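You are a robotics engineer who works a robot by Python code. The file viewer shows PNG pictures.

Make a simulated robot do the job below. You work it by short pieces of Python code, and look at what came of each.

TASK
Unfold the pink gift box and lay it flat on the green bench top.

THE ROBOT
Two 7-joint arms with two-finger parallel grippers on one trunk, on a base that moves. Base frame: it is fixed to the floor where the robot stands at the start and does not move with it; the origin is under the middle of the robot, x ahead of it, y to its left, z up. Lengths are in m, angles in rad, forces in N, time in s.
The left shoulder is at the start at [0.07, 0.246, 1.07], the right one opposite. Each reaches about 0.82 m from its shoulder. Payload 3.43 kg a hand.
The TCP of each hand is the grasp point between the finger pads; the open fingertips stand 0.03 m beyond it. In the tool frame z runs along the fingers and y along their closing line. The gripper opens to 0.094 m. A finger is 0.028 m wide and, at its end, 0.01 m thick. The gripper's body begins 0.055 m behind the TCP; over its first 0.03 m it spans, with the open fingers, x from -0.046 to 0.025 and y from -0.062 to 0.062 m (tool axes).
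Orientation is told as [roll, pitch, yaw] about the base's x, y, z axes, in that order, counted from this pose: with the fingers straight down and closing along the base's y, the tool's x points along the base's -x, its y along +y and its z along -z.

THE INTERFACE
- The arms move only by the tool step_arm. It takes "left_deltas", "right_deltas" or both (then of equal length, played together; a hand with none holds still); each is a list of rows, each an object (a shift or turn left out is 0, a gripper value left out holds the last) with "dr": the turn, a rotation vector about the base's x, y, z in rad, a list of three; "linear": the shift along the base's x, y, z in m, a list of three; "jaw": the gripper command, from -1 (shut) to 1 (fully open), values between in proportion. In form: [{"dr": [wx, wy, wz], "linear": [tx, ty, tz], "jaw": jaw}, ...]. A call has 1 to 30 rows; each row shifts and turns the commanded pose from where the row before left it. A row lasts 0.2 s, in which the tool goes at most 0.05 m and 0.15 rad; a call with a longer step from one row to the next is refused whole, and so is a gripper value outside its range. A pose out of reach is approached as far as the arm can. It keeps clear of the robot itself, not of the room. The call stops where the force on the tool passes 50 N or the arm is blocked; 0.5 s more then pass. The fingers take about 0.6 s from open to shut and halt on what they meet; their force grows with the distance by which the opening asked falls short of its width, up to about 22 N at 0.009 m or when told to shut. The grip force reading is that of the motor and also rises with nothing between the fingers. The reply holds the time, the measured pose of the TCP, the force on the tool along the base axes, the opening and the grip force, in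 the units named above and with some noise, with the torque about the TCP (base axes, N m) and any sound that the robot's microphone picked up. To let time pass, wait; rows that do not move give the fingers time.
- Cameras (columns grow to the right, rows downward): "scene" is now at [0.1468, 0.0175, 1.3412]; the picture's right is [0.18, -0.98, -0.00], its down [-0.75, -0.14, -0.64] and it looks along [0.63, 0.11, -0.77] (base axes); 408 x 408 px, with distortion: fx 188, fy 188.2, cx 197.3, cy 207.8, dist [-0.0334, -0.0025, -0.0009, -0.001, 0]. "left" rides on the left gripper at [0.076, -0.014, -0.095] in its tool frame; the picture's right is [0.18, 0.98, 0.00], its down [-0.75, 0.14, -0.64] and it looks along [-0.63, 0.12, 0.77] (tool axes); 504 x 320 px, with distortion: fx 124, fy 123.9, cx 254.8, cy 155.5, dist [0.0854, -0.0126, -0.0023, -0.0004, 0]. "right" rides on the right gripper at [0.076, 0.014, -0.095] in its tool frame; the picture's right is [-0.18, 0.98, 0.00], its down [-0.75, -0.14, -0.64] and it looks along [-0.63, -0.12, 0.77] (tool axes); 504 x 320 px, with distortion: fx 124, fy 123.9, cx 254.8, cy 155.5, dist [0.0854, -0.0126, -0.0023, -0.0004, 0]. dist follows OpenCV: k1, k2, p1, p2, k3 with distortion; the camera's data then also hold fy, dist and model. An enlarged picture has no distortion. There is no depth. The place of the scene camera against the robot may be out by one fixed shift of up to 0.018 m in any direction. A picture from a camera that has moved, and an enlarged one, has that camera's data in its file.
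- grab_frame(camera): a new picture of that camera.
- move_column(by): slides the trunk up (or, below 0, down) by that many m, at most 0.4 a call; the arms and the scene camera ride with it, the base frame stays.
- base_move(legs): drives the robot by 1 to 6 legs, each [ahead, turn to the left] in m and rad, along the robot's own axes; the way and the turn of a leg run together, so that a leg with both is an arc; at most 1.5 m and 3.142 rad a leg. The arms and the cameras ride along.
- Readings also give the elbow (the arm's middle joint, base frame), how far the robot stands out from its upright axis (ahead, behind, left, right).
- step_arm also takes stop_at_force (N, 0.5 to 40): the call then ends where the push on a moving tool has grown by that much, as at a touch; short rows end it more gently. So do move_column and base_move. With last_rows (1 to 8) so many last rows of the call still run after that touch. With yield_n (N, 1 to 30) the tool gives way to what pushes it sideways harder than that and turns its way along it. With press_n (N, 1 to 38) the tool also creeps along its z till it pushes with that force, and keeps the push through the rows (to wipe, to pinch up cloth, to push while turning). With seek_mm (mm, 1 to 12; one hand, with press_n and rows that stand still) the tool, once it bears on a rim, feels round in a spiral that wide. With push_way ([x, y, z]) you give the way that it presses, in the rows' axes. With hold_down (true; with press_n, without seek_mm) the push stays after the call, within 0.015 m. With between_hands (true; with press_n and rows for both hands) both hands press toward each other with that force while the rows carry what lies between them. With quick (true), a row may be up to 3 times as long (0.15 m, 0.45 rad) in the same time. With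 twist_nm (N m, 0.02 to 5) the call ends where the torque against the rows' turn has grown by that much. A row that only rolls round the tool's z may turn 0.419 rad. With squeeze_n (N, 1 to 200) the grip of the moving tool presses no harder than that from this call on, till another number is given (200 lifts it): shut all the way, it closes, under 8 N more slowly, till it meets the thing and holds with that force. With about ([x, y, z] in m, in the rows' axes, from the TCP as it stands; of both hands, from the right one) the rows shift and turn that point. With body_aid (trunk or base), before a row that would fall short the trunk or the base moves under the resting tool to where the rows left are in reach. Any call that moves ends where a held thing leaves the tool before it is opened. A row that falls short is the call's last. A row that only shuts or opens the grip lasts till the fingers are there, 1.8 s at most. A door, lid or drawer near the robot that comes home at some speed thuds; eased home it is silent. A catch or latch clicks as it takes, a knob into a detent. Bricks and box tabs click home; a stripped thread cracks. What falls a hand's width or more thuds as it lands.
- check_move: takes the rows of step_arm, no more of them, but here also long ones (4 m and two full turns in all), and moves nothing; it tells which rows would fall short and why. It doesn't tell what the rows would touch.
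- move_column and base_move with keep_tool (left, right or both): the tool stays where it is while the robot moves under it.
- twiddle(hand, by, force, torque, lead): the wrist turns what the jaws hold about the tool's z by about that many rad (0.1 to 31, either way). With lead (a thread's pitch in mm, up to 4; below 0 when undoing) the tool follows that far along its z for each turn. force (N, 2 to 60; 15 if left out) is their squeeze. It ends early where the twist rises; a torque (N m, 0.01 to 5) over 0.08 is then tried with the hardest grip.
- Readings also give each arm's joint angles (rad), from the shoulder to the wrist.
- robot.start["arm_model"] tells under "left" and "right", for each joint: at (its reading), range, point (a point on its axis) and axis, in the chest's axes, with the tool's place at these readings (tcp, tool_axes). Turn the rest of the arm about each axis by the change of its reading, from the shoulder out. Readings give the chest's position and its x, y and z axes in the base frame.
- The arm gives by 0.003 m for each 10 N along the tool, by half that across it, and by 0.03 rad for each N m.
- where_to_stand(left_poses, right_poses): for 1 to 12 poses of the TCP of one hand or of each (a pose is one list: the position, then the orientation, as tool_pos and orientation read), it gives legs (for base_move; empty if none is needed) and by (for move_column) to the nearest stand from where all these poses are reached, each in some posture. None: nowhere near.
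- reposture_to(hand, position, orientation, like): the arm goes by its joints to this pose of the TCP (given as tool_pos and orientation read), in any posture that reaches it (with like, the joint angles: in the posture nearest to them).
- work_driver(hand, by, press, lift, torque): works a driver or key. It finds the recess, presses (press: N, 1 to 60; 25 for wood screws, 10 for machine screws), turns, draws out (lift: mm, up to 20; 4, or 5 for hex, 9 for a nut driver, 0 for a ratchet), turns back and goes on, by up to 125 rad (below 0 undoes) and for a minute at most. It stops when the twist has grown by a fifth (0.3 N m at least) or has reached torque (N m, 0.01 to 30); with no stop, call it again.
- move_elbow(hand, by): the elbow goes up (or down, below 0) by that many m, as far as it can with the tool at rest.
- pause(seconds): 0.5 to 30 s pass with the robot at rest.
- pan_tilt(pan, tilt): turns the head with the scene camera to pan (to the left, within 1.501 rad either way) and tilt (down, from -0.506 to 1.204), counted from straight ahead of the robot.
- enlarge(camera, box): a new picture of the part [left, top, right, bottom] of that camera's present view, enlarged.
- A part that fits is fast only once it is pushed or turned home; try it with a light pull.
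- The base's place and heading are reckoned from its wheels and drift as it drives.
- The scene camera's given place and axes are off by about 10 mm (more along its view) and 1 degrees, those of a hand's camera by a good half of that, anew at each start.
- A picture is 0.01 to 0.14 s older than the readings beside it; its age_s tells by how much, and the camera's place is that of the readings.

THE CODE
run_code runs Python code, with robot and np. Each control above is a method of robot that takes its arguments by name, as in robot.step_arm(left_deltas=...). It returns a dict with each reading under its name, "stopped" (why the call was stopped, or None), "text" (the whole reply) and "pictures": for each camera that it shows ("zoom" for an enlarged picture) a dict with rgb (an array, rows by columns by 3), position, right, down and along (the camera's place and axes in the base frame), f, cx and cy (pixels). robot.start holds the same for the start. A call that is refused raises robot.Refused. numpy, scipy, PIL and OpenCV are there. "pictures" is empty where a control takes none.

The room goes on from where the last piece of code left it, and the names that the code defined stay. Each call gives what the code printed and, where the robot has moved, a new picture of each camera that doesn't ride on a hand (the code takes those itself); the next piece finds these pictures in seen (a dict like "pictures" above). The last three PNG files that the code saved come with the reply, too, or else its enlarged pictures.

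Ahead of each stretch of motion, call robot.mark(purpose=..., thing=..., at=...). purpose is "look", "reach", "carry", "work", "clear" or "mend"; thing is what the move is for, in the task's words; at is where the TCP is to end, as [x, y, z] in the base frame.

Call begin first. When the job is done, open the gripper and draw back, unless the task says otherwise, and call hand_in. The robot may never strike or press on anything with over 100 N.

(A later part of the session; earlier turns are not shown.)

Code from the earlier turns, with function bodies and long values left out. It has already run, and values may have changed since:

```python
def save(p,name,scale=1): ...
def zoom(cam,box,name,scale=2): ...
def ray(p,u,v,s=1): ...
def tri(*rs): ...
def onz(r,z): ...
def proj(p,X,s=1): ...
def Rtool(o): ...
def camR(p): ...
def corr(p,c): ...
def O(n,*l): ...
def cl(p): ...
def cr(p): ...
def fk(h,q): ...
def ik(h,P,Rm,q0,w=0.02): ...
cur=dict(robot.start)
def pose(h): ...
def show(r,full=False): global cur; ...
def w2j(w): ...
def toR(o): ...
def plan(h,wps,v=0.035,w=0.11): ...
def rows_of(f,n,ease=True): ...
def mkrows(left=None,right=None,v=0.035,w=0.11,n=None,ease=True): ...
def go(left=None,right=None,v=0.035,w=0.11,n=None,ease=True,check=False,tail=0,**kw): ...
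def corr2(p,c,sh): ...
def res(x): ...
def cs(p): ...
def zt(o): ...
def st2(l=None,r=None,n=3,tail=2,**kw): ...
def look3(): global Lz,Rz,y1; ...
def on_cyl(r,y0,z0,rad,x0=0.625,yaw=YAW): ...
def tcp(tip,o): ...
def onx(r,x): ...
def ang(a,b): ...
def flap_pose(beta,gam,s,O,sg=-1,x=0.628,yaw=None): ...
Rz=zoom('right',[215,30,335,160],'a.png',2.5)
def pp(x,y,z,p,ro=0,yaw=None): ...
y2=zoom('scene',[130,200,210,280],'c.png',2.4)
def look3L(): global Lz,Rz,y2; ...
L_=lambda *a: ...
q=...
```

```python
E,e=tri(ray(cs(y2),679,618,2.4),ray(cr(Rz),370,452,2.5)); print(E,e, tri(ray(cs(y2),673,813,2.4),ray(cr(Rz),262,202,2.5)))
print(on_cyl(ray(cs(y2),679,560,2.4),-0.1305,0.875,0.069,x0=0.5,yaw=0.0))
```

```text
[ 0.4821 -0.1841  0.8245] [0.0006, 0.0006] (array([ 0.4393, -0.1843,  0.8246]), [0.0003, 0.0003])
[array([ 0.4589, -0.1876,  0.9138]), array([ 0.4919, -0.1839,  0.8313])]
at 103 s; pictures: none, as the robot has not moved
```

```python
YAW=0.003
oH=[0.735,0,YAW]
robot.mark(purpose='reach',thing='left inner wall of the pink gift box',at=[float(a) for a in tcp([0.506,-0.184,0.8125],oH)])
r=go(right=[(tcp([0.503,-0.19,0.860],oH),oH,None),(tcp([0.506,-0.205,0.835],oH),None,None),(tcp([0.506,-0.199,0.8135],oH),None,None),(tcp([0.506,-0.185,0.8125],oH),None,None)],v=0.013)
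Rz=zoom('right',[170,50,330,190],'b.png',2.5)
y2=zoom('scene',[135,200,215,280],'c.png',2.4)
```

```text
t 105.4 stopped None
  left [0.4968, -0.0938, 0.8856] [-1.053, 0.002, 0.012] F [-0.4, -0.9, 0.3] T [0.01, 0.02, -0.02] w 0.0 17.3
  right [0.508, -0.2044, 0.835] [0.733, 0.005, 0.001] F [-0.7, -0.5, 1.0] T [-0.03, -0.02, -0.02] w 0.0003 17.6
  | right joints allow a turn about the tool's z of: [4.014, -4.538]
at 105 s; pictures: scene, b.png, c.png
```

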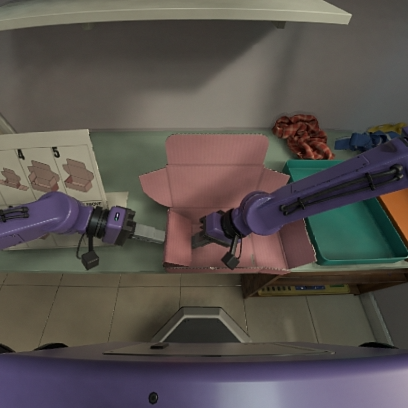

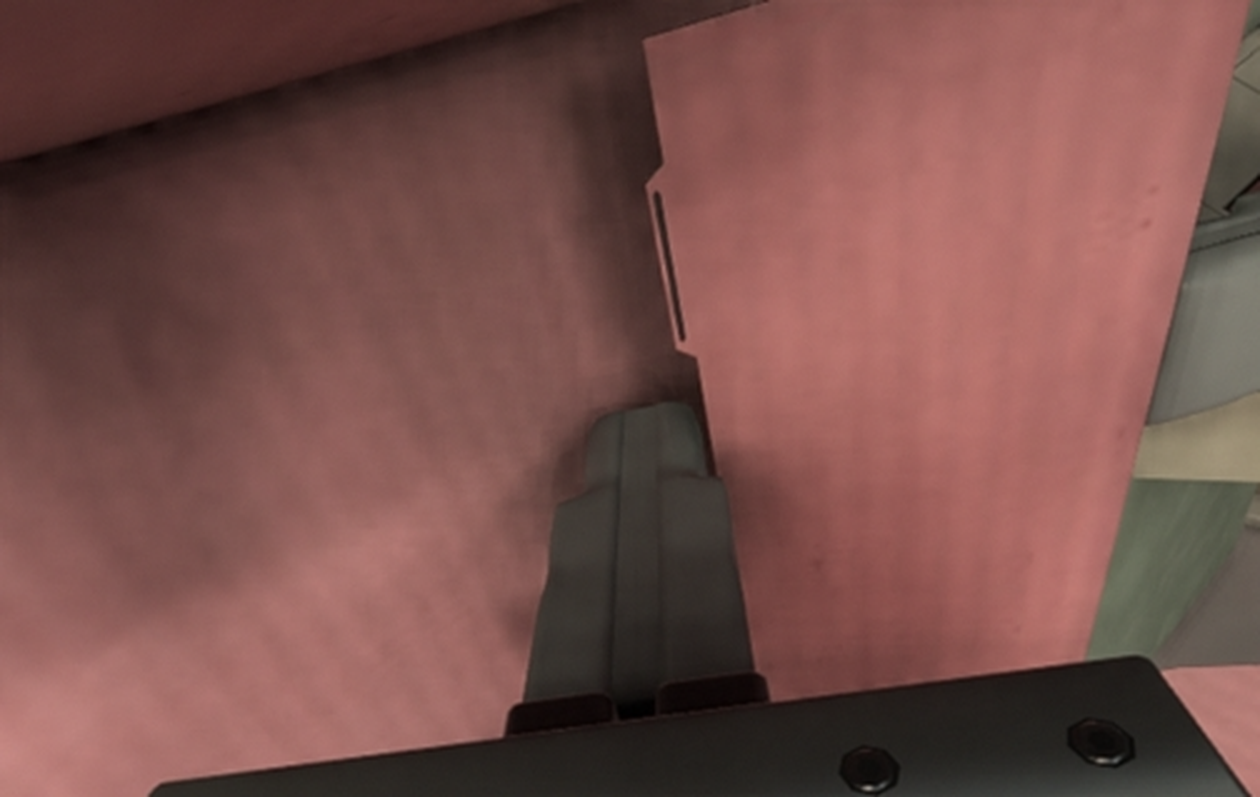

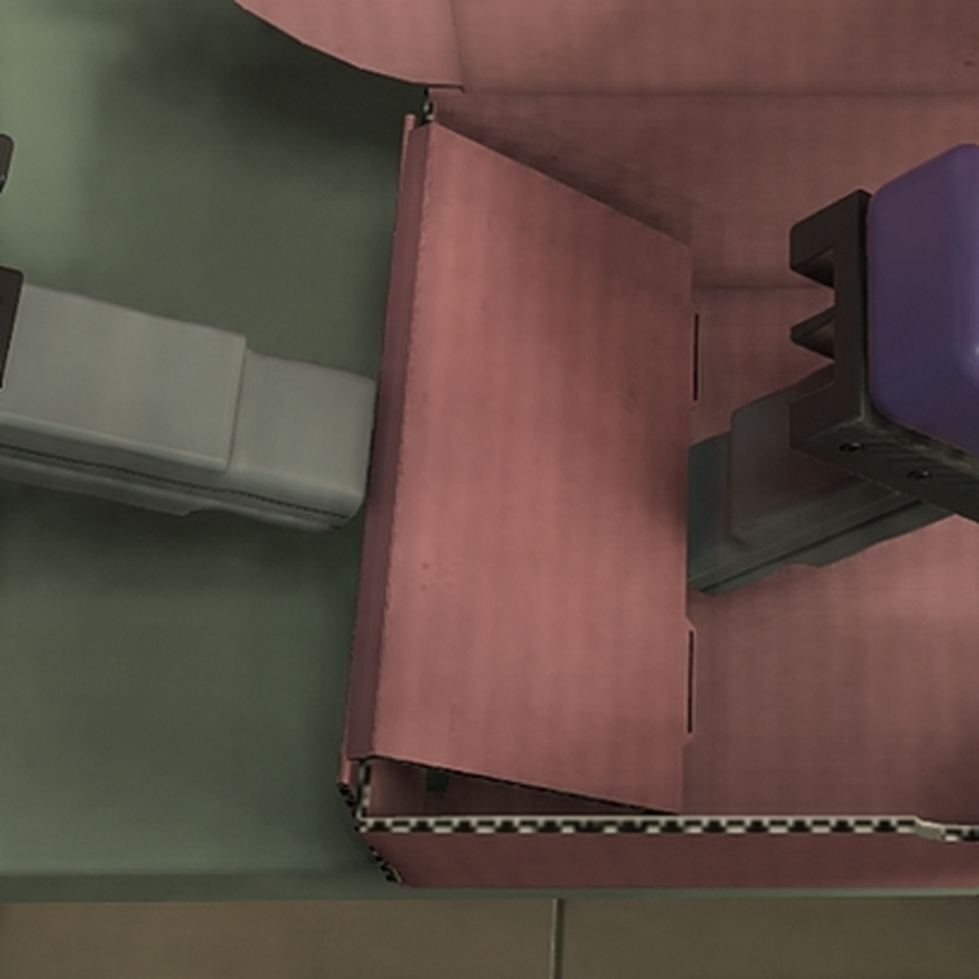

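```python
robot.mark(purpose='work',thing='left inner wall of the pink gift box',at=[float(a) for a in tcp([0.506,-0.146,0.884],oH)])
P=pose('left')[0]
r=go(right=[(tcp([0.506,y,z],oH),oH,None) for y,z in[(-0.183,0.829),(-0.175,0.856),(-0.146,0.884)]],
     left=[(P+[0,0.003,0],None,None),(P+[0,0.014,-0.002],None,None),(P+[0,0.033,-0.008],None,None)],v=0.011)
y2=zoom('scene',[125,190,225,290],'b.png',2.4)
oF=[0.55,0,YAW]
robot.mark(purpose='reach',thing='floor of the pink gift box',at=[float(a) for a in tcp([0.505,-0.25,0.805],oF)])
r=go(right=[(tcp([0.506,-0.20,0.865],oH),oH,None),(tcp([0.505,-0.25,0.818],oF),oF,None)],v=0.022)
y1=zoom('scene',[115,150,275,310],'c.png',2.4)
Lz=zoom('left',[130,20,330,190],'a.png',2.5)
```

```text
t 107.5 stopped None
  left [0.4986, -0.0627, 0.8765] [-1.053, 0.002, 0.012] F [-0.4, 0.3, 0.0] T [0.03, -0.02, -0.03] w 0.0 17.5
  right [0.5083, -0.1674, 0.9088] [0.741, 0.003, 0.006] F [-0.4, -0.7, -0.8] T [0.0, 0.02, 0.01] w 0.0003 17.4
  | left joints allow a turn about the tool's z of: [4.189, -2.443]
  | right joints allow a turn about the tool's z of: [3.491, -4.712]
t 109.4 stopped None
  left [0.4984, -0.0627, 0.8767] [-1.053, 0.002, 0.012] F [0.0, 0.3, -0.5] T [-0.02, -0.04, 0.01] w 0.0 17.7
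  right [0.506, -0.2666, 0.8407] [0.546, -0.002, 0.007] F [0.3, -0.1, -0.1] T [0.01, -0.01, -0.01] w 0.0003 17.1
  | right joints allow a turn about the tool's z of: [3.665, -4.538]
at 109 s; pictures: scene, b.png, c.png, a.png
```

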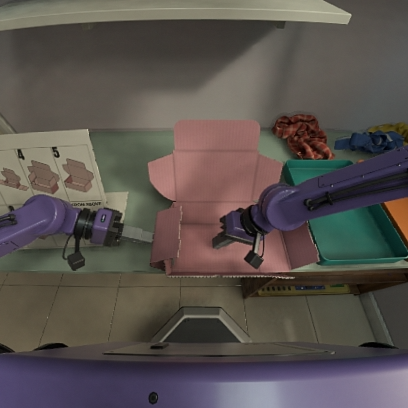

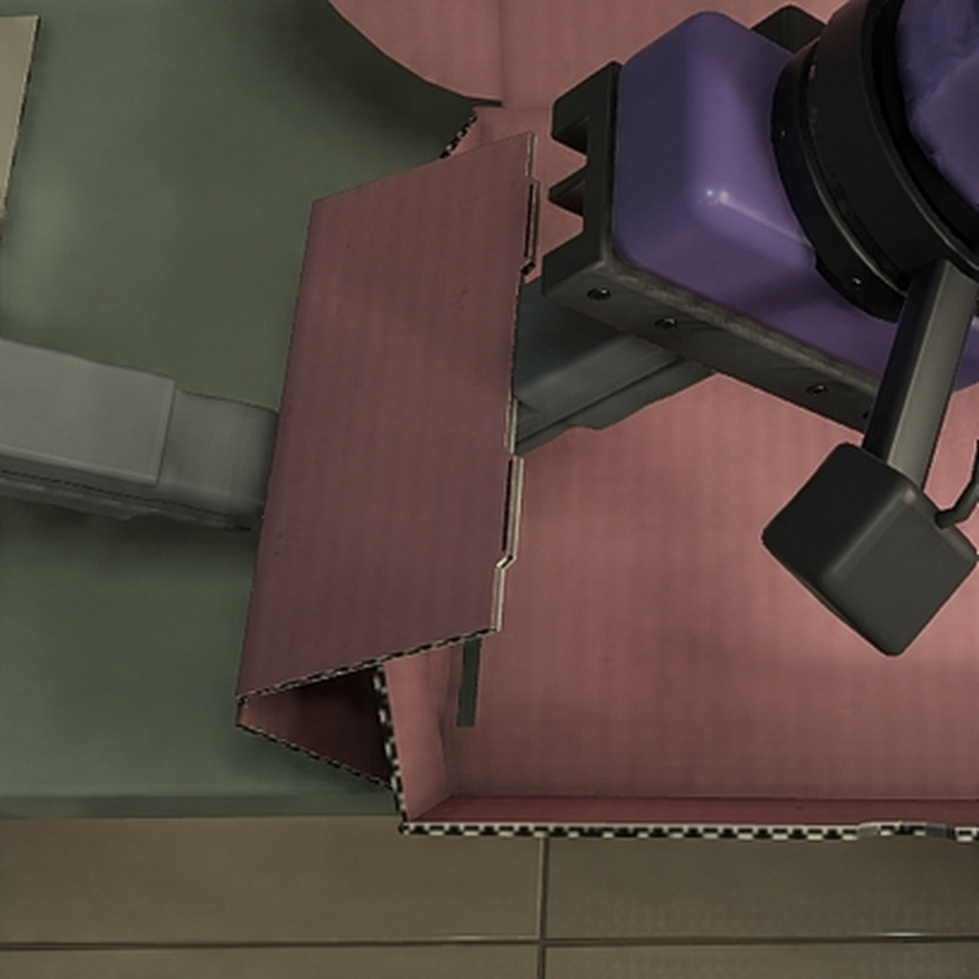

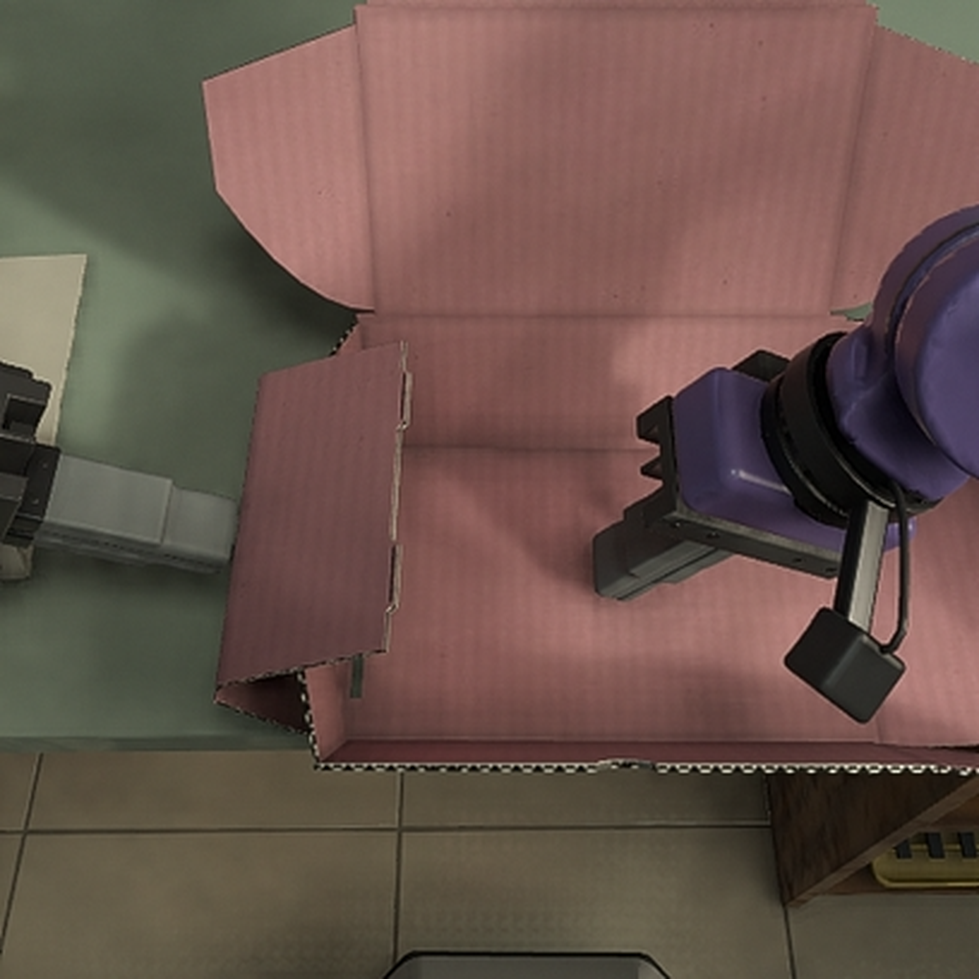

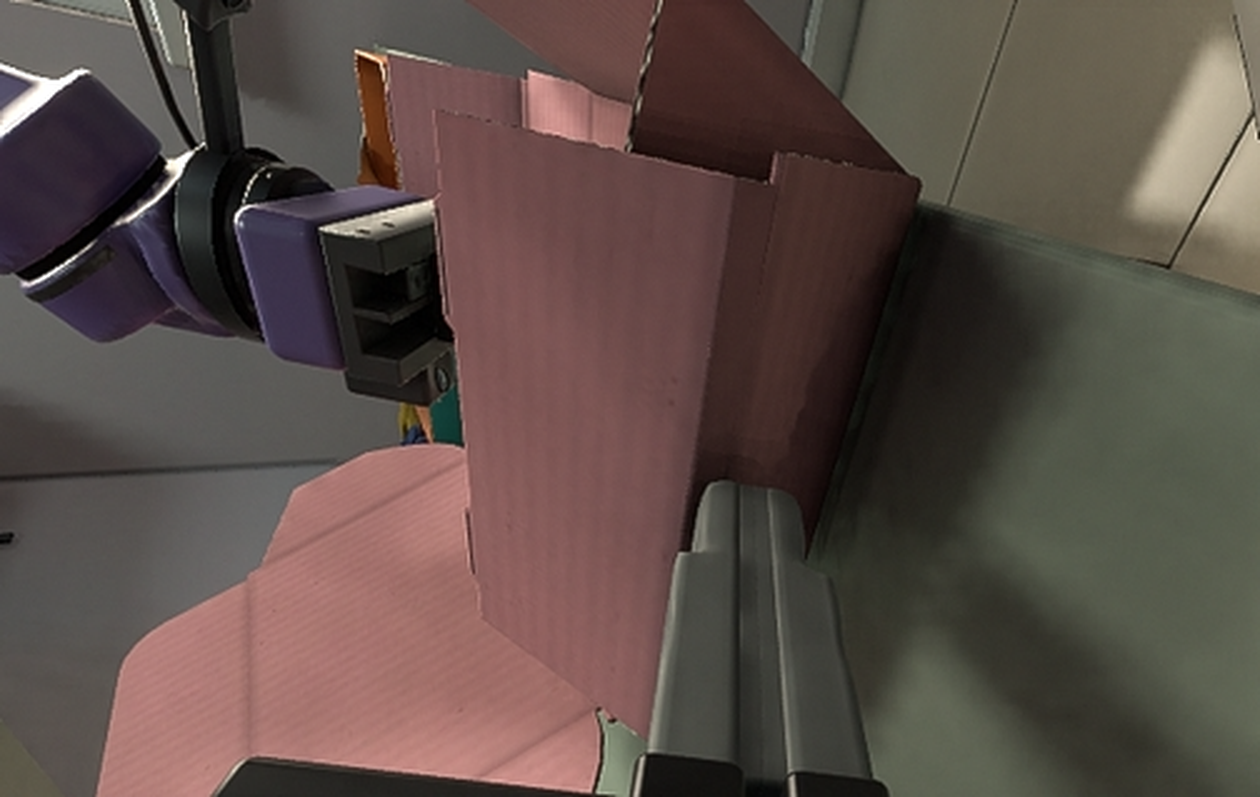

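```python
print('edge',tri(ray(cs(y1),386,651,2.4),ray(cl(Lz),437,112,2.5)),onx(ray(cs(y1),386,651,2.4),0.439))
print('apex',tri(ray(cs(y1),217,701,2.4),ray(cl(Lz),777,152,2.5)),onx(ray(cs(y1),217,701,2.4),0.434))
print('floor FL',onz(ray(cs(y1),349,741,2.4),0.802),'slot',onz(ray(cs(y1),356,697,2.4),0.802),'floor FR',onz(ray(cs(y1),880,742,2.4),0.802),'back crease',onz(ray(cs(y1),500,449,2.4),0.802))
def on_cylx(r,x0,z0,rad):
    o,d=r; ts=np.linspace(0.02,0.9,8801); P=o+ts[:,None]*d
    e=np.hypot(P[:,0]-x0,P[:,2]-z0)-rad
    return [P[i].round(4) for i in np.where(e[:-1]*e[1:]<0)[0]]
print('front top',on_cylx(ray(cs(y1),315,766,2.4),0.435,0.801,0.073))
print('back top',on_cylx(ray(cs(y1),357,315,2.4),0.577,0.801,0.073))
print('lid top',on_cylx(ray(cs(y1),357,6,2.4),0.577,0.801,0.216))
```

```text
edge (array([ 0.4377, -0.1613,  0.9048]), [0.0011, 0.0011]) [ 0.439  -0.1605  0.8973]
apex (array([ 0.4295, -0.0947,  0.868 ]), [0.0008, 0.0008]) [ 0.434  -0.09    0.8496]
floor FL [ 0.4314 -0.1368  0.802 ] slot [ 0.4501 -0.1382  0.802 ] floor FR [ 0.4338 -0.3638  0.802 ] back crease [ 0.5737 -0.1994  0.802 ]
front top [array([ 0.4055, -0.1342,  0.8679]), array([ 0.4381, -0.1111,  0.7281])]
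back top [array([ 0.6085, -0.1324,  0.8669]), array([ 0.6496, -0.1226,  0.8085])]
lid top [array([ 0.667 , -0.1418,  0.9974]), array([ 0.7534, -0.1267,  0.9257])]
at 109 s; pictures: none, as the robot has not moved
```

```python
YAW=0.01
oK=[0,-0.26,YAW]; tipK=np.array([0.457,-0.28,0.8058])
RW=[(tcp([0.48,-0.27,0.83],[0.25,-0.12,YAW]),[0.25,-0.12,YAW],0.6),(tcp(tipK+[0,0,0.008],oK),oK,1),(tcp(tipK+[0,0,-0.0035],oK),oK,1)]
LW=[(tcp([0.497,-0.07,0.895],[-0.7,0,YAW]),[-0.7,0,YAW],-0.8),([0.50,-0.09,0.965],[-0.2,0,YAW],0.8),([0.503,-0.127,0.953],[0,0,YAW],1),([0.503,-0.128,0.914],None,1)]
go(left=LW,right=RW,check=True,v=0.022)
robot.mark(purpose='reach',thing='left side wall of the pink gift box',at=[0.503,-0.128,0.914])
r=go(left=LW,right=RW,v=0.022)
y1=zoom('scene',[115,150,275,310],'c.png',2.4)
Lp=robot.grab_frame(camera='left')['pictures']['left']; save(Lp,'a.png',2)
```

```text
every row is in reach
t 112.5 stopped None
  left [0.4988, -0.1279, 0.9139] [-0.002, 0.002, 0.011] F [0.0, 0.6, 0.3] T [0.03, 0.0, 0.0] w 0.0941 0.2
  right [0.4475, -0.2797, 0.8351] [0.003, -0.266, 0.008] F [3.1, 0.6, 10.3] T [-0.05, -0.04, 0.0] w 0.0916 0.1
  | left joints allow a turn about the tool's z of: [5.76, -2.094]
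  | right joints allow a turn about the tool's z of: [0.175, -5.411]
at 113 s; pictures: scene, c.png, a.png
```

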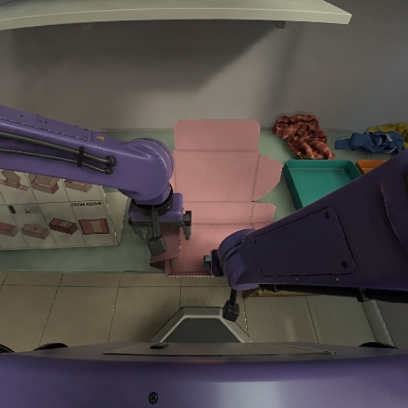

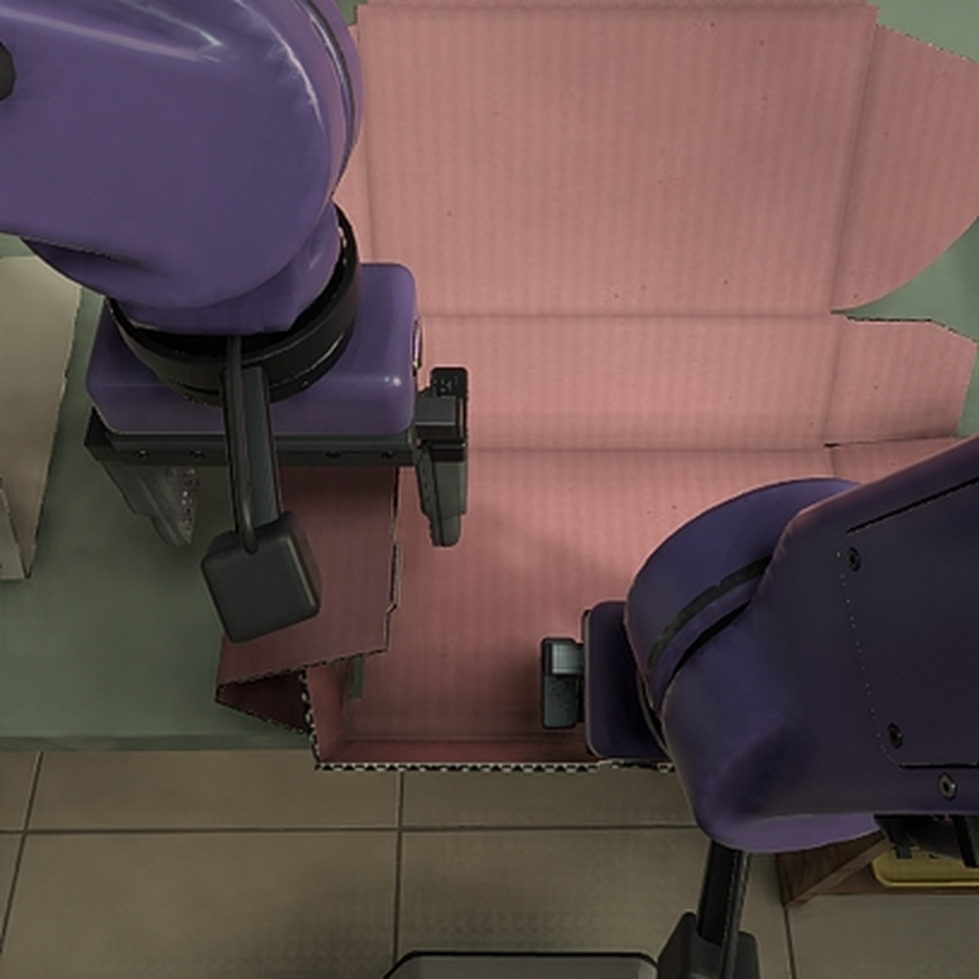

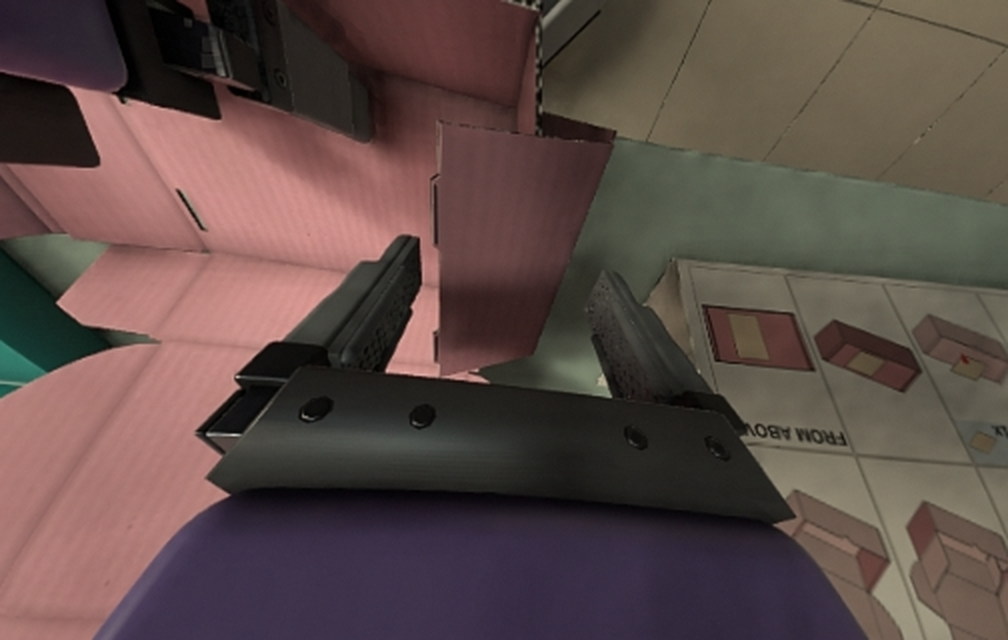

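```python
robot.mark(purpose='work',thing='left side wall of the pink gift box',at=[0.474,0.029,0.858])
path=[(0.498,-0.131,0.891),(0.49,-0.091,0.881),(0.478,-0.059,0.862),(0.474,-0.03,0.842),(0.474,-0.018,0.828)]
go(left=[([x,y+0.047,z+0.03],None,None) for x,y,z in path],v=0.017,check=True)
r=go(left=[([x,y+0.047,z+0.03],None,None) for x,y,z in path],v=0.017)
y1=zoom('scene',[95,150,255,310],'c.png',2.4)
Lp=robot.grab_frame(camera='left')['pictures']['left']; save(Lp,'a.png',2)
```

```text
every row is in reach
t 115.1 stopped None
  left [0.4785, 0.0304, 0.8599] [-0.006, 0.003, 0.007] F [0.2, 0.4, 1.4] T [-0.08, -0.02, 0.02] w 0.0941 0.1
  right [0.4472, -0.2798, 0.8351] [0.001, -0.264, 0.01] F [-0.3, 1.8, 10.5] T [-0.12, -0.01, 0.06] w 0.0916 0.0
  | left joints allow a turn about the tool's z of: [4.538, -3.491]
at 115 s; pictures: scene, c.png, a.png
```

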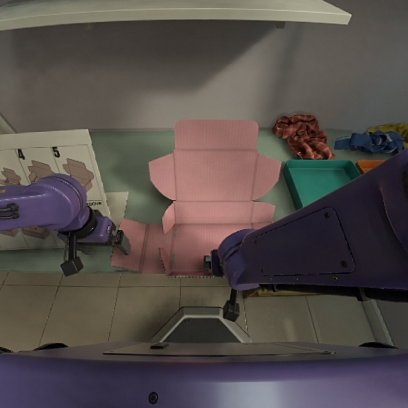

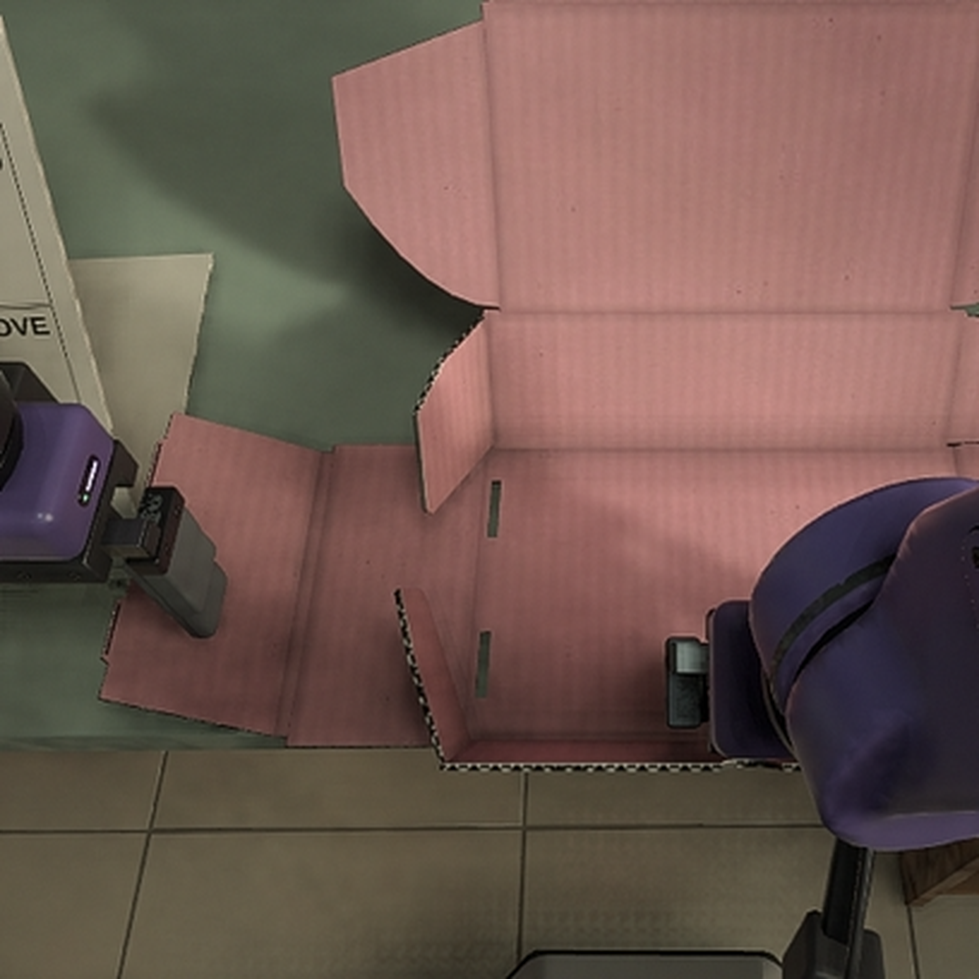

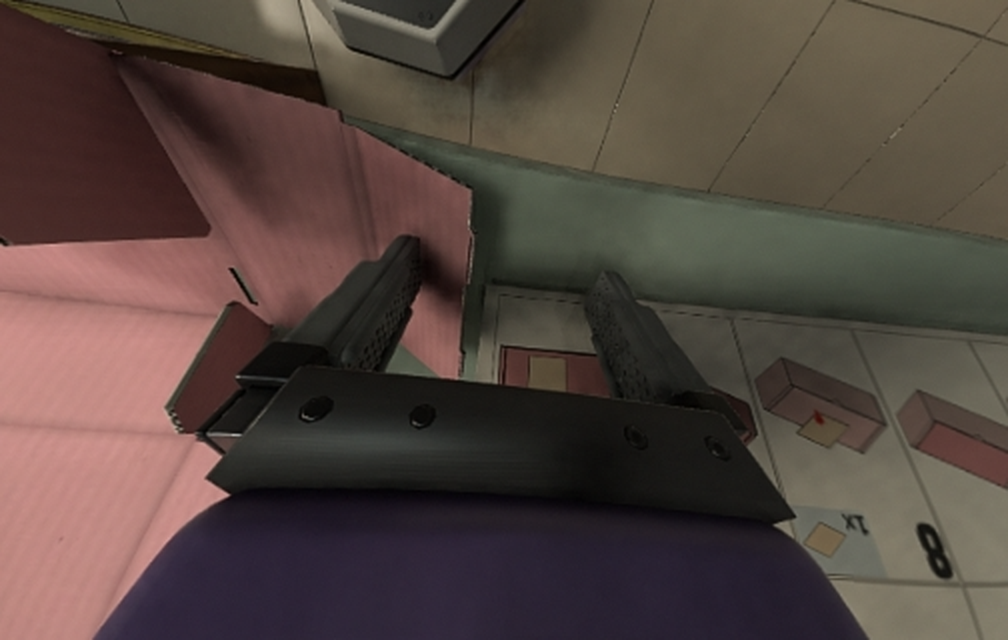

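```python
import inspect
for c in ['scene','left','right']:
    r=robot.grab_frame(camera=c); globals()['P_'+c]=r['pictures'][c]
show(r,True)
save(P_left,'l.png',2); save(P_right,'r.png',2)
Z=zoom('scene',[100,110,300,310],'z.png',2)
```

```text
taken
at 115 s; pictures: l.png, r.png, z.png
```

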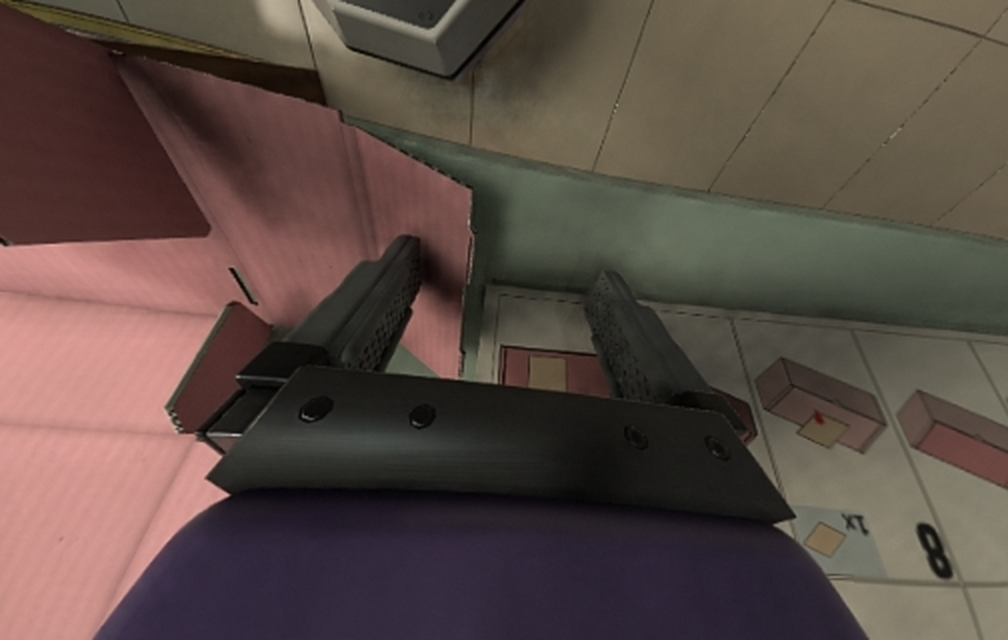

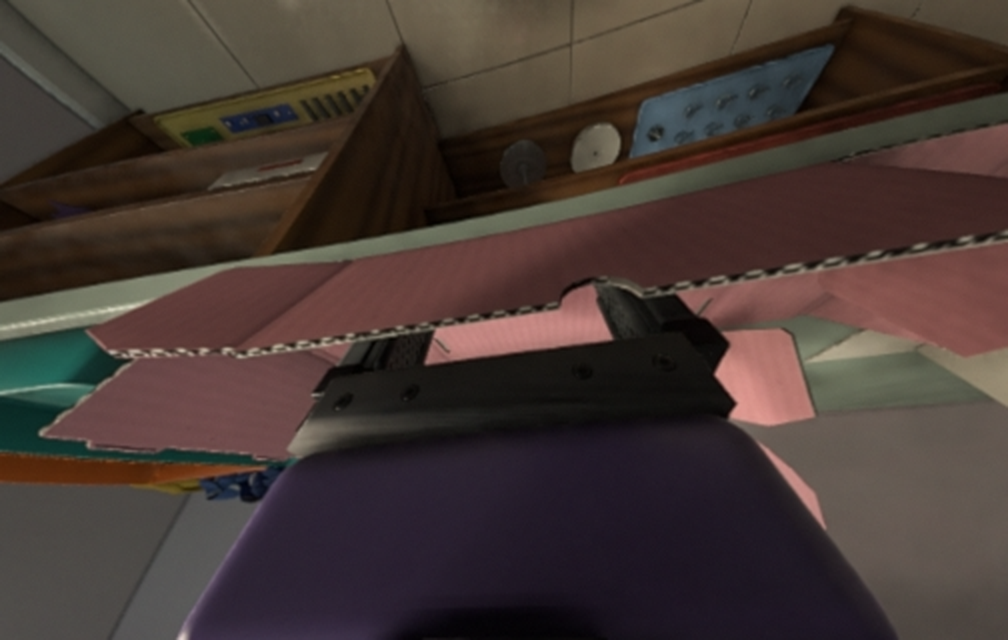

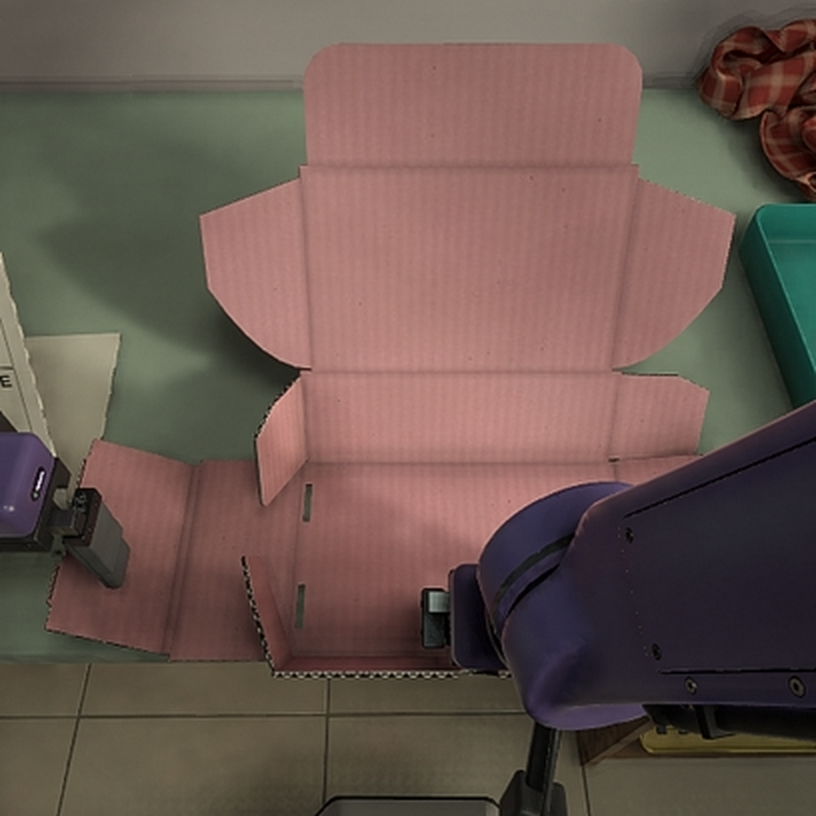

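```python
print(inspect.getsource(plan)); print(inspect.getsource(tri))
print(onz(ray(cs(Z),583,765,2),0.5), onz(ray(cs(Z),583,765,2),0.7))
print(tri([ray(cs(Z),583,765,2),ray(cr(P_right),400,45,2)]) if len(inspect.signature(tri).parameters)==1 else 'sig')
def J(w,j): return (w[0],w[1],j)
path1=[J(pp(0.478,0.022,0.895,0,0),0.2),J(pp(0.472,-0.04,0.925,0,-4),-1),pp(0.466,-0.135,0.915,0,-8),pp(0.464,-0.152,0.88,0,-8),pp(0.464,-0.152,0.842,0,-8)]
sweep1=[pp(0.4666,-0.126,0.842,0,-8),pp(0.456,-0.102,0.841,0,-6),pp(0.4345,-0.0875,0.84,0,-4),pp(0.412,-0.086,0.84,0,-2),pp(0.394,-0.091,0.838,0,0)]
go(left=path1+sweep1,check=True)
print({k:v for k,v in cur.items() if 'stand' in k or 'elbow' in k or 'joint' in k})
```

```text
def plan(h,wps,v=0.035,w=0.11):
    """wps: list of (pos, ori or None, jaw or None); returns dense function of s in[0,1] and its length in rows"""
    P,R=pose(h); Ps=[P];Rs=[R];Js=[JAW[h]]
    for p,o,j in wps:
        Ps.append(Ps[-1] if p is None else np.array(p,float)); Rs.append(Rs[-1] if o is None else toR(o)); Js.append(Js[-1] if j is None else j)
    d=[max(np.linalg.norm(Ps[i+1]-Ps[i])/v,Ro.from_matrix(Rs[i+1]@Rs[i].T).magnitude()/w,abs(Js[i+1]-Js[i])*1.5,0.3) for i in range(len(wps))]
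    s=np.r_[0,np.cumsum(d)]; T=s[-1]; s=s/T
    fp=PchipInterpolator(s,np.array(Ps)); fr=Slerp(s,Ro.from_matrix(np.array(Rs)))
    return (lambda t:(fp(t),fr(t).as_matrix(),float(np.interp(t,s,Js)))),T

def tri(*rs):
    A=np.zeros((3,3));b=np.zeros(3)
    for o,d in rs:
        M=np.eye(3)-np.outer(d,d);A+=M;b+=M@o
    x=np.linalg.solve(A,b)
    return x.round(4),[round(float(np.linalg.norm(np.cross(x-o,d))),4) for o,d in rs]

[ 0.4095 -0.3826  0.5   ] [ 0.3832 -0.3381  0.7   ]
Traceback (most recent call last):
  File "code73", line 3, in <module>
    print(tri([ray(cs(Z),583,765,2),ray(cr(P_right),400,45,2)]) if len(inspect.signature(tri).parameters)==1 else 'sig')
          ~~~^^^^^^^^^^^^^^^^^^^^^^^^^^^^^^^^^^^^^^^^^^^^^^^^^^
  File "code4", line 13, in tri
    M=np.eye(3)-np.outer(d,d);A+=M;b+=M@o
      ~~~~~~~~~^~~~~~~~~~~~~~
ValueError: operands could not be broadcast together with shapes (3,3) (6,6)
at 115 s; pictures: none, as the robot has not moved
```

```python
print(tri(ray(cs(Z),583,765,2),ray(cr(P_right),400,45,2)))
def J(w,j): return (w[0],w[1],j)
path1=[J(pp(0.478,0.022,0.895,0,0),0.2),J(pp(0.472,-0.04,0.925,0,-4),-1),pp(0.466,-0.135,0.915,0,-8),pp(0.464,-0.152,0.88,0,-8),pp(0.464,-0.152,0.842,0,-8)]
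sweep1=[pp(0.4666,-0.126,0.842,0,-8),pp(0.456,-0.102,0.841,0,-6),pp(0.4345,-0.0875,0.84,0,-4),pp(0.412,-0.086,0.84,0,-2),pp(0.394,-0.091,0.838,0,0)]
go(left=path1+sweep1,check=True)
print({k:v for k,v in cur.items() if 'stand' in k or 'elbow' in k or 'joint' in k})
# ear geometry overlay
def earpts(H,a,th,sg,n):
    a=np.array(a)/np.linalg.norm(a); d=np.cos(np.radians(th))*np.array([0,sg,0])+np.sin(np.radians(th))*np.array(n)
    H=np.array(H); return np.array([H,H+0.066*d,H+0.066*d+0.071*a,H+0.071*a])
for th in (60,70,80):
    print(th, proj(cs(Z),earpts((0.433,-0.135,0.802),(-0.38,0,0.925),th,1,(0.925,0,0.38)),2).round().tolist(), proj(cs(Z),earpts((0.574,-0.135,0.802),(0.469,0.03,0.883),th,1,(-0.883,0,0.469)),2).round().tolist())
```

```text
(array([ 0.434 , -0.4272,  0.3017]), [0.0016, 0.0016])
left hand would fall short: row 11, 12, 13 (row 11: joint 4 at its end (1 is at the shoulder); short by 0.023 m and 0.035 rad; the last pose is in reach with the trunk moved by 0.15 m; with body_aid the robot looks for a place from which the rows are in reach)
{'left_joint angles': [2.793, 1.122, 0.243, 2.508, -1.03, -1.36, 1.419], 'left_elbow': [0.2956, 0.2768, 1.1794], 'right_joint angles': [2.927, -0.272, 0.817, 2.496, -0.88, -0.248, 1.833], 'right_elbow': [0.3083, -0.3746, 1.3277], 'stands out': [0.379, 0.272, 0.582, 0.313], "left joints allow a turn about the tool's z of": [4.538, -3.491], "right joints allow a turn about the tool's z of": [0.175, -5.411]}
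60 [[291.0, 653.0], [245.0, 562.0], [220.0, 565.0], [273.0, 671.0]] [[308.0, 461.0], [251.0, 507.0], [237.0, 417.0], [300.0, 377.0]]
70 [[291.0, 653.0], [261.0, 555.0], [238.0, 557.0], [273.0, 671.0]] [[308.0, 461.0], [265.0, 511.0], [252.0, 421.0], [300.0, 377.0]]
80 [[291.0, 653.0], [278.0, 550.0], [258.0, 551.0], [273.0, 671.0]] [[308.0, 461.0], [280.0, 514.0], [269.0, 424.0], [300.0, 377.0]]
at 115 s; pictures: scene
```

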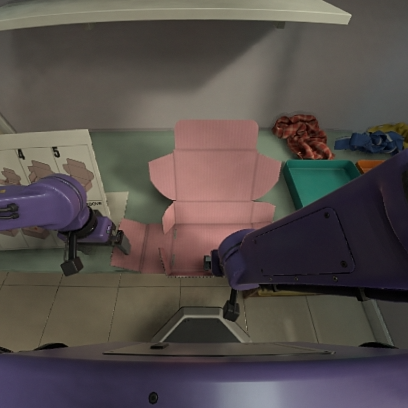

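```python
path1=[J(pp(0.478,0.022,0.895,0,0),0.2),J(pp(0.472,-0.04,0.925,-4,-3),-1),pp(0.470,-0.135,0.915,-10,-5),pp(0.470,-0.152,0.88,-12,-5),pp(0.464,-0.152,0.842,-12,-5)]
sweep1=[pp(0.4666,-0.126,0.842,-13,-5),pp(0.456,-0.102,0.841,-15,-4),pp(0.4345,-0.0875,0.84,-18,-3),pp(0.412,-0.086,0.838,-21,-2),pp(0.393,-0.091,0.836,-24,0)]
fold1=[pp(0.43,-0.11,0.855,-20,0),pp(0.435,-0.155,0.86,-20,-3),pp(0.41,-0.155,0.84,-22,-3),pp(0.39,-0.155,0.81,-24,-3),pp(0.385,-0.155,0.775,-24,-3)]
go(left=path1+sweep1,check=True)
go(left=path1+sweep1+fold1,check=True)
```

```text
every row is in reach
every row is in reach
at 115 s; pictures: scene
```

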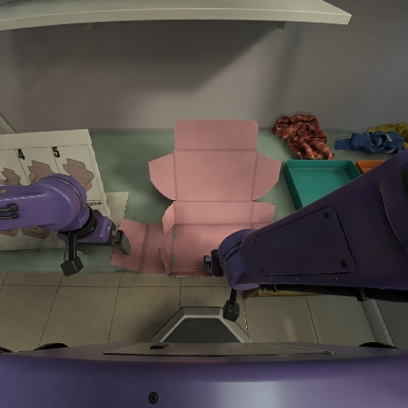

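```python
robot.mark(purpose="reach",thing="front left ear of the pink gift box",at=[float(x) for x in path1[-1][0]])
r=go(left=path1,v=0.028)
if not r['stopped']:
    robot.mark(purpose="work",thing="front left ear of the pink gift box",at=[float(x) for x in sweep1[-1][0]])
    r=go(left=sweep1,v=0.012,stop_at_force=6,tail=1)
PL=robot.grab_frame(camera='left')['pictures']['left']; save(PL,'l.png',2)
Z=zoom('scene',[100,150,280,330],'z.png',2)
```

```text
t 118.5 stopped None
  left [0.4709, -0.1499, 0.8709] [-0.081, 0.208, 0.007] F [1.0, 0.9, 0.3] T [-0.03, -0.02, 0.01] w 0.0 15.7
  right [0.4472, -0.2798, 0.8351] [0.001, -0.264, 0.01] F [1.0, 0.9, 10.4] T [-0.06, 0.02, -0.01] w 0.0916 0.0
  | left joints allow a turn about the tool's z of: [5.76, -2.618]
t 123.6 stopped None
  left [0.4072, -0.0941, 0.8632] [-0.006, 0.416, 0.016] F [0.0, 0.4, 0.2] T [0.0, -0.04, 0.01] w 0.0 15.7
  right [0.4471, -0.2799, 0.8351] [0.001, -0.264, 0.01] F [0.0, 0.9, 10.4] T [-0.06, 0.09, 0.07] w 0.0916 0.1
  | left joints allow a turn about the tool's z of: [5.76, -2.618]
at 124 s; pictures: scene, l.png, z.png
```

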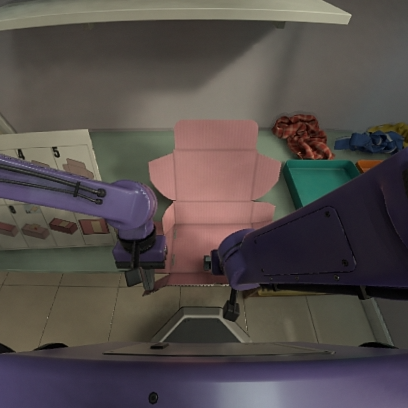

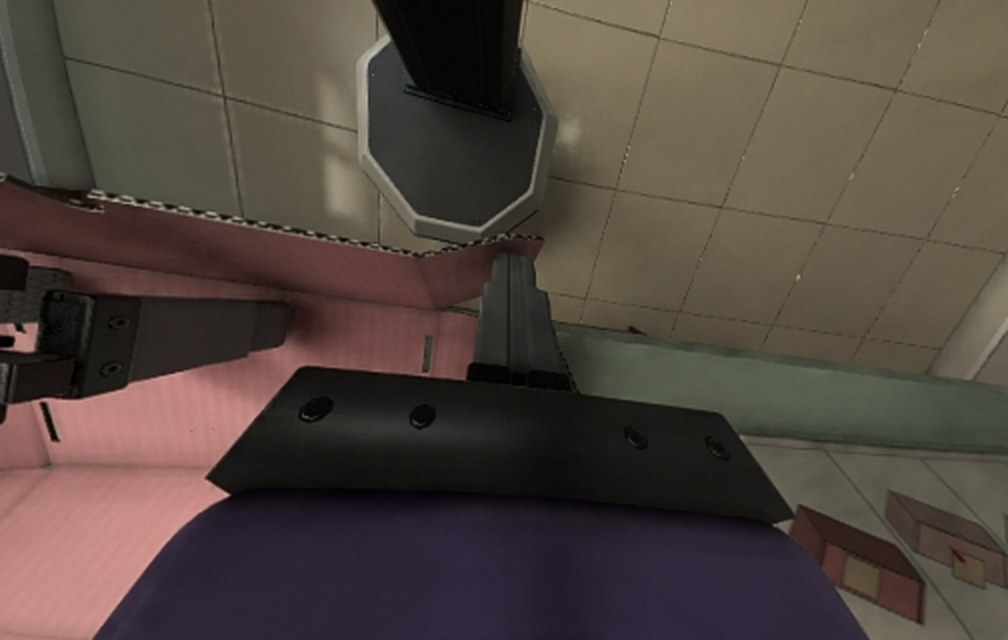

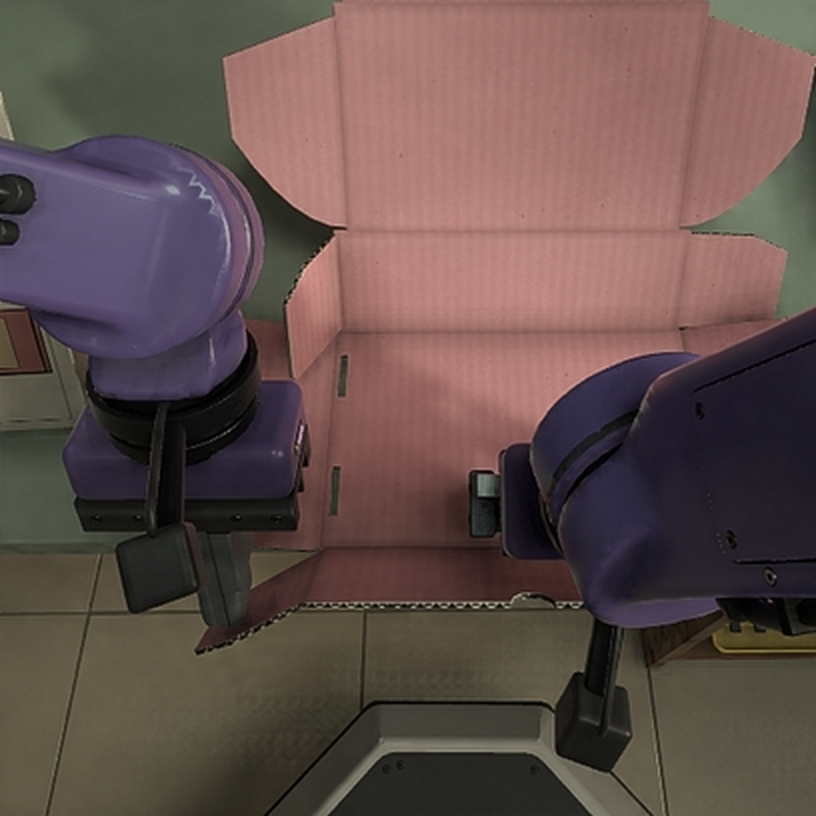

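```python
A,e1=tri(ray(cs(Z),302,604,2),ray(cl(PL),422,255,2)); B,e2=tri(ray(cs(Z),324,549,2),ray(cl(PL),440,308,2)); C,e3=tri(ray(cs(Z),196,653,2),ray(cl(PL),543,239,2))
print(A,e1,B,e2,C,e3)
a=(A-B)/np.linalg.norm(A-B); print('lean',np.degrees(np.arctan2(-a[0],a[2])))
n=np.cross([0,1,0],a); d=C-A; print(d@n,d[1],d@a,np.degrees(np.arctan2(d@n,d[1])))
```

```text
[ 0.3873 -0.1347  0.8613] [0.0006, 0.0006] [ 0.4291 -0.1347  0.7994] [0.0008, 0.0008] [ 0.3695 -0.0785  0.8309] [0.0005, 0.0005]
lean 34.0304766183442
-0.031764439829269145 0.056199999999999986 -0.01523221462338088 -29.47528821118082
at 124 s; pictures: none, as the robot has not moved
```

```python
w=pp(0.381,-0.096,0.831,-25,0)
robot.mark(purpose="work",thing="front left ear of the pink gift box",at=[float(x) for x in w[0]])
r=go(left=[w],v=0.008,stop_at_force=6,tail=1)
PL=robot.grab_frame(camera='left')['pictures']['left']; Z1=zoom('scene',[100,150,280,330],'z1.png',2)
p2=[pp(0.415,-0.10,0.848,-22,0),pp(0.442,-0.125,0.856,-20,-3),pp(0.440,-0.152,0.857,-20,-4)]
robot.mark(purpose="reach",thing="front wall of the pink gift box",at=[float(x) for x in p2[-1][0]])
r=go(left=p2,v=0.02,tail=1)
PL2=robot.grab_frame(camera='left')['pictures']['left']; save(PL2,'l.png',2)
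Z=zoom('scene',[100,150,280,330],'z.png',2)
```

```text
t 124.6 stopped None
  left [0.3903, -0.0935, 0.8574] [0.004, 0.437, 0.008] F [0.4, -0.7, 0.1] T [0.02, -0.02, 0.02] w 0.0 15.6
  right [0.4471, -0.2799, 0.8351] [0.001, -0.264, 0.01] F [-0.5, 1.6, 9.8] T [-0.07, 0.04, 0.09] w 0.0916 0.2
  | left joints allow a turn about the tool's z of: [5.76, -2.618]
t 126.4 stopped None
  left [0.4504, -0.1499, 0.8848] [-0.065, 0.348, 0.009] F [0.1, -0.2, 0.1] T [0.0, 0.01, 0.01] w 0.0 15.8
  right [0.4471, -0.2799, 0.8351] [0.001, -0.264, 0.01] F [-0.3, 0.8, 10.5] T [-0.05, 0.03, 0.08] w 0.0916 0.0
  | left joints allow a turn about the tool's z of: [5.76, -2.443]
at 126 s; pictures: scene, z1.png, l.png, z.png
```

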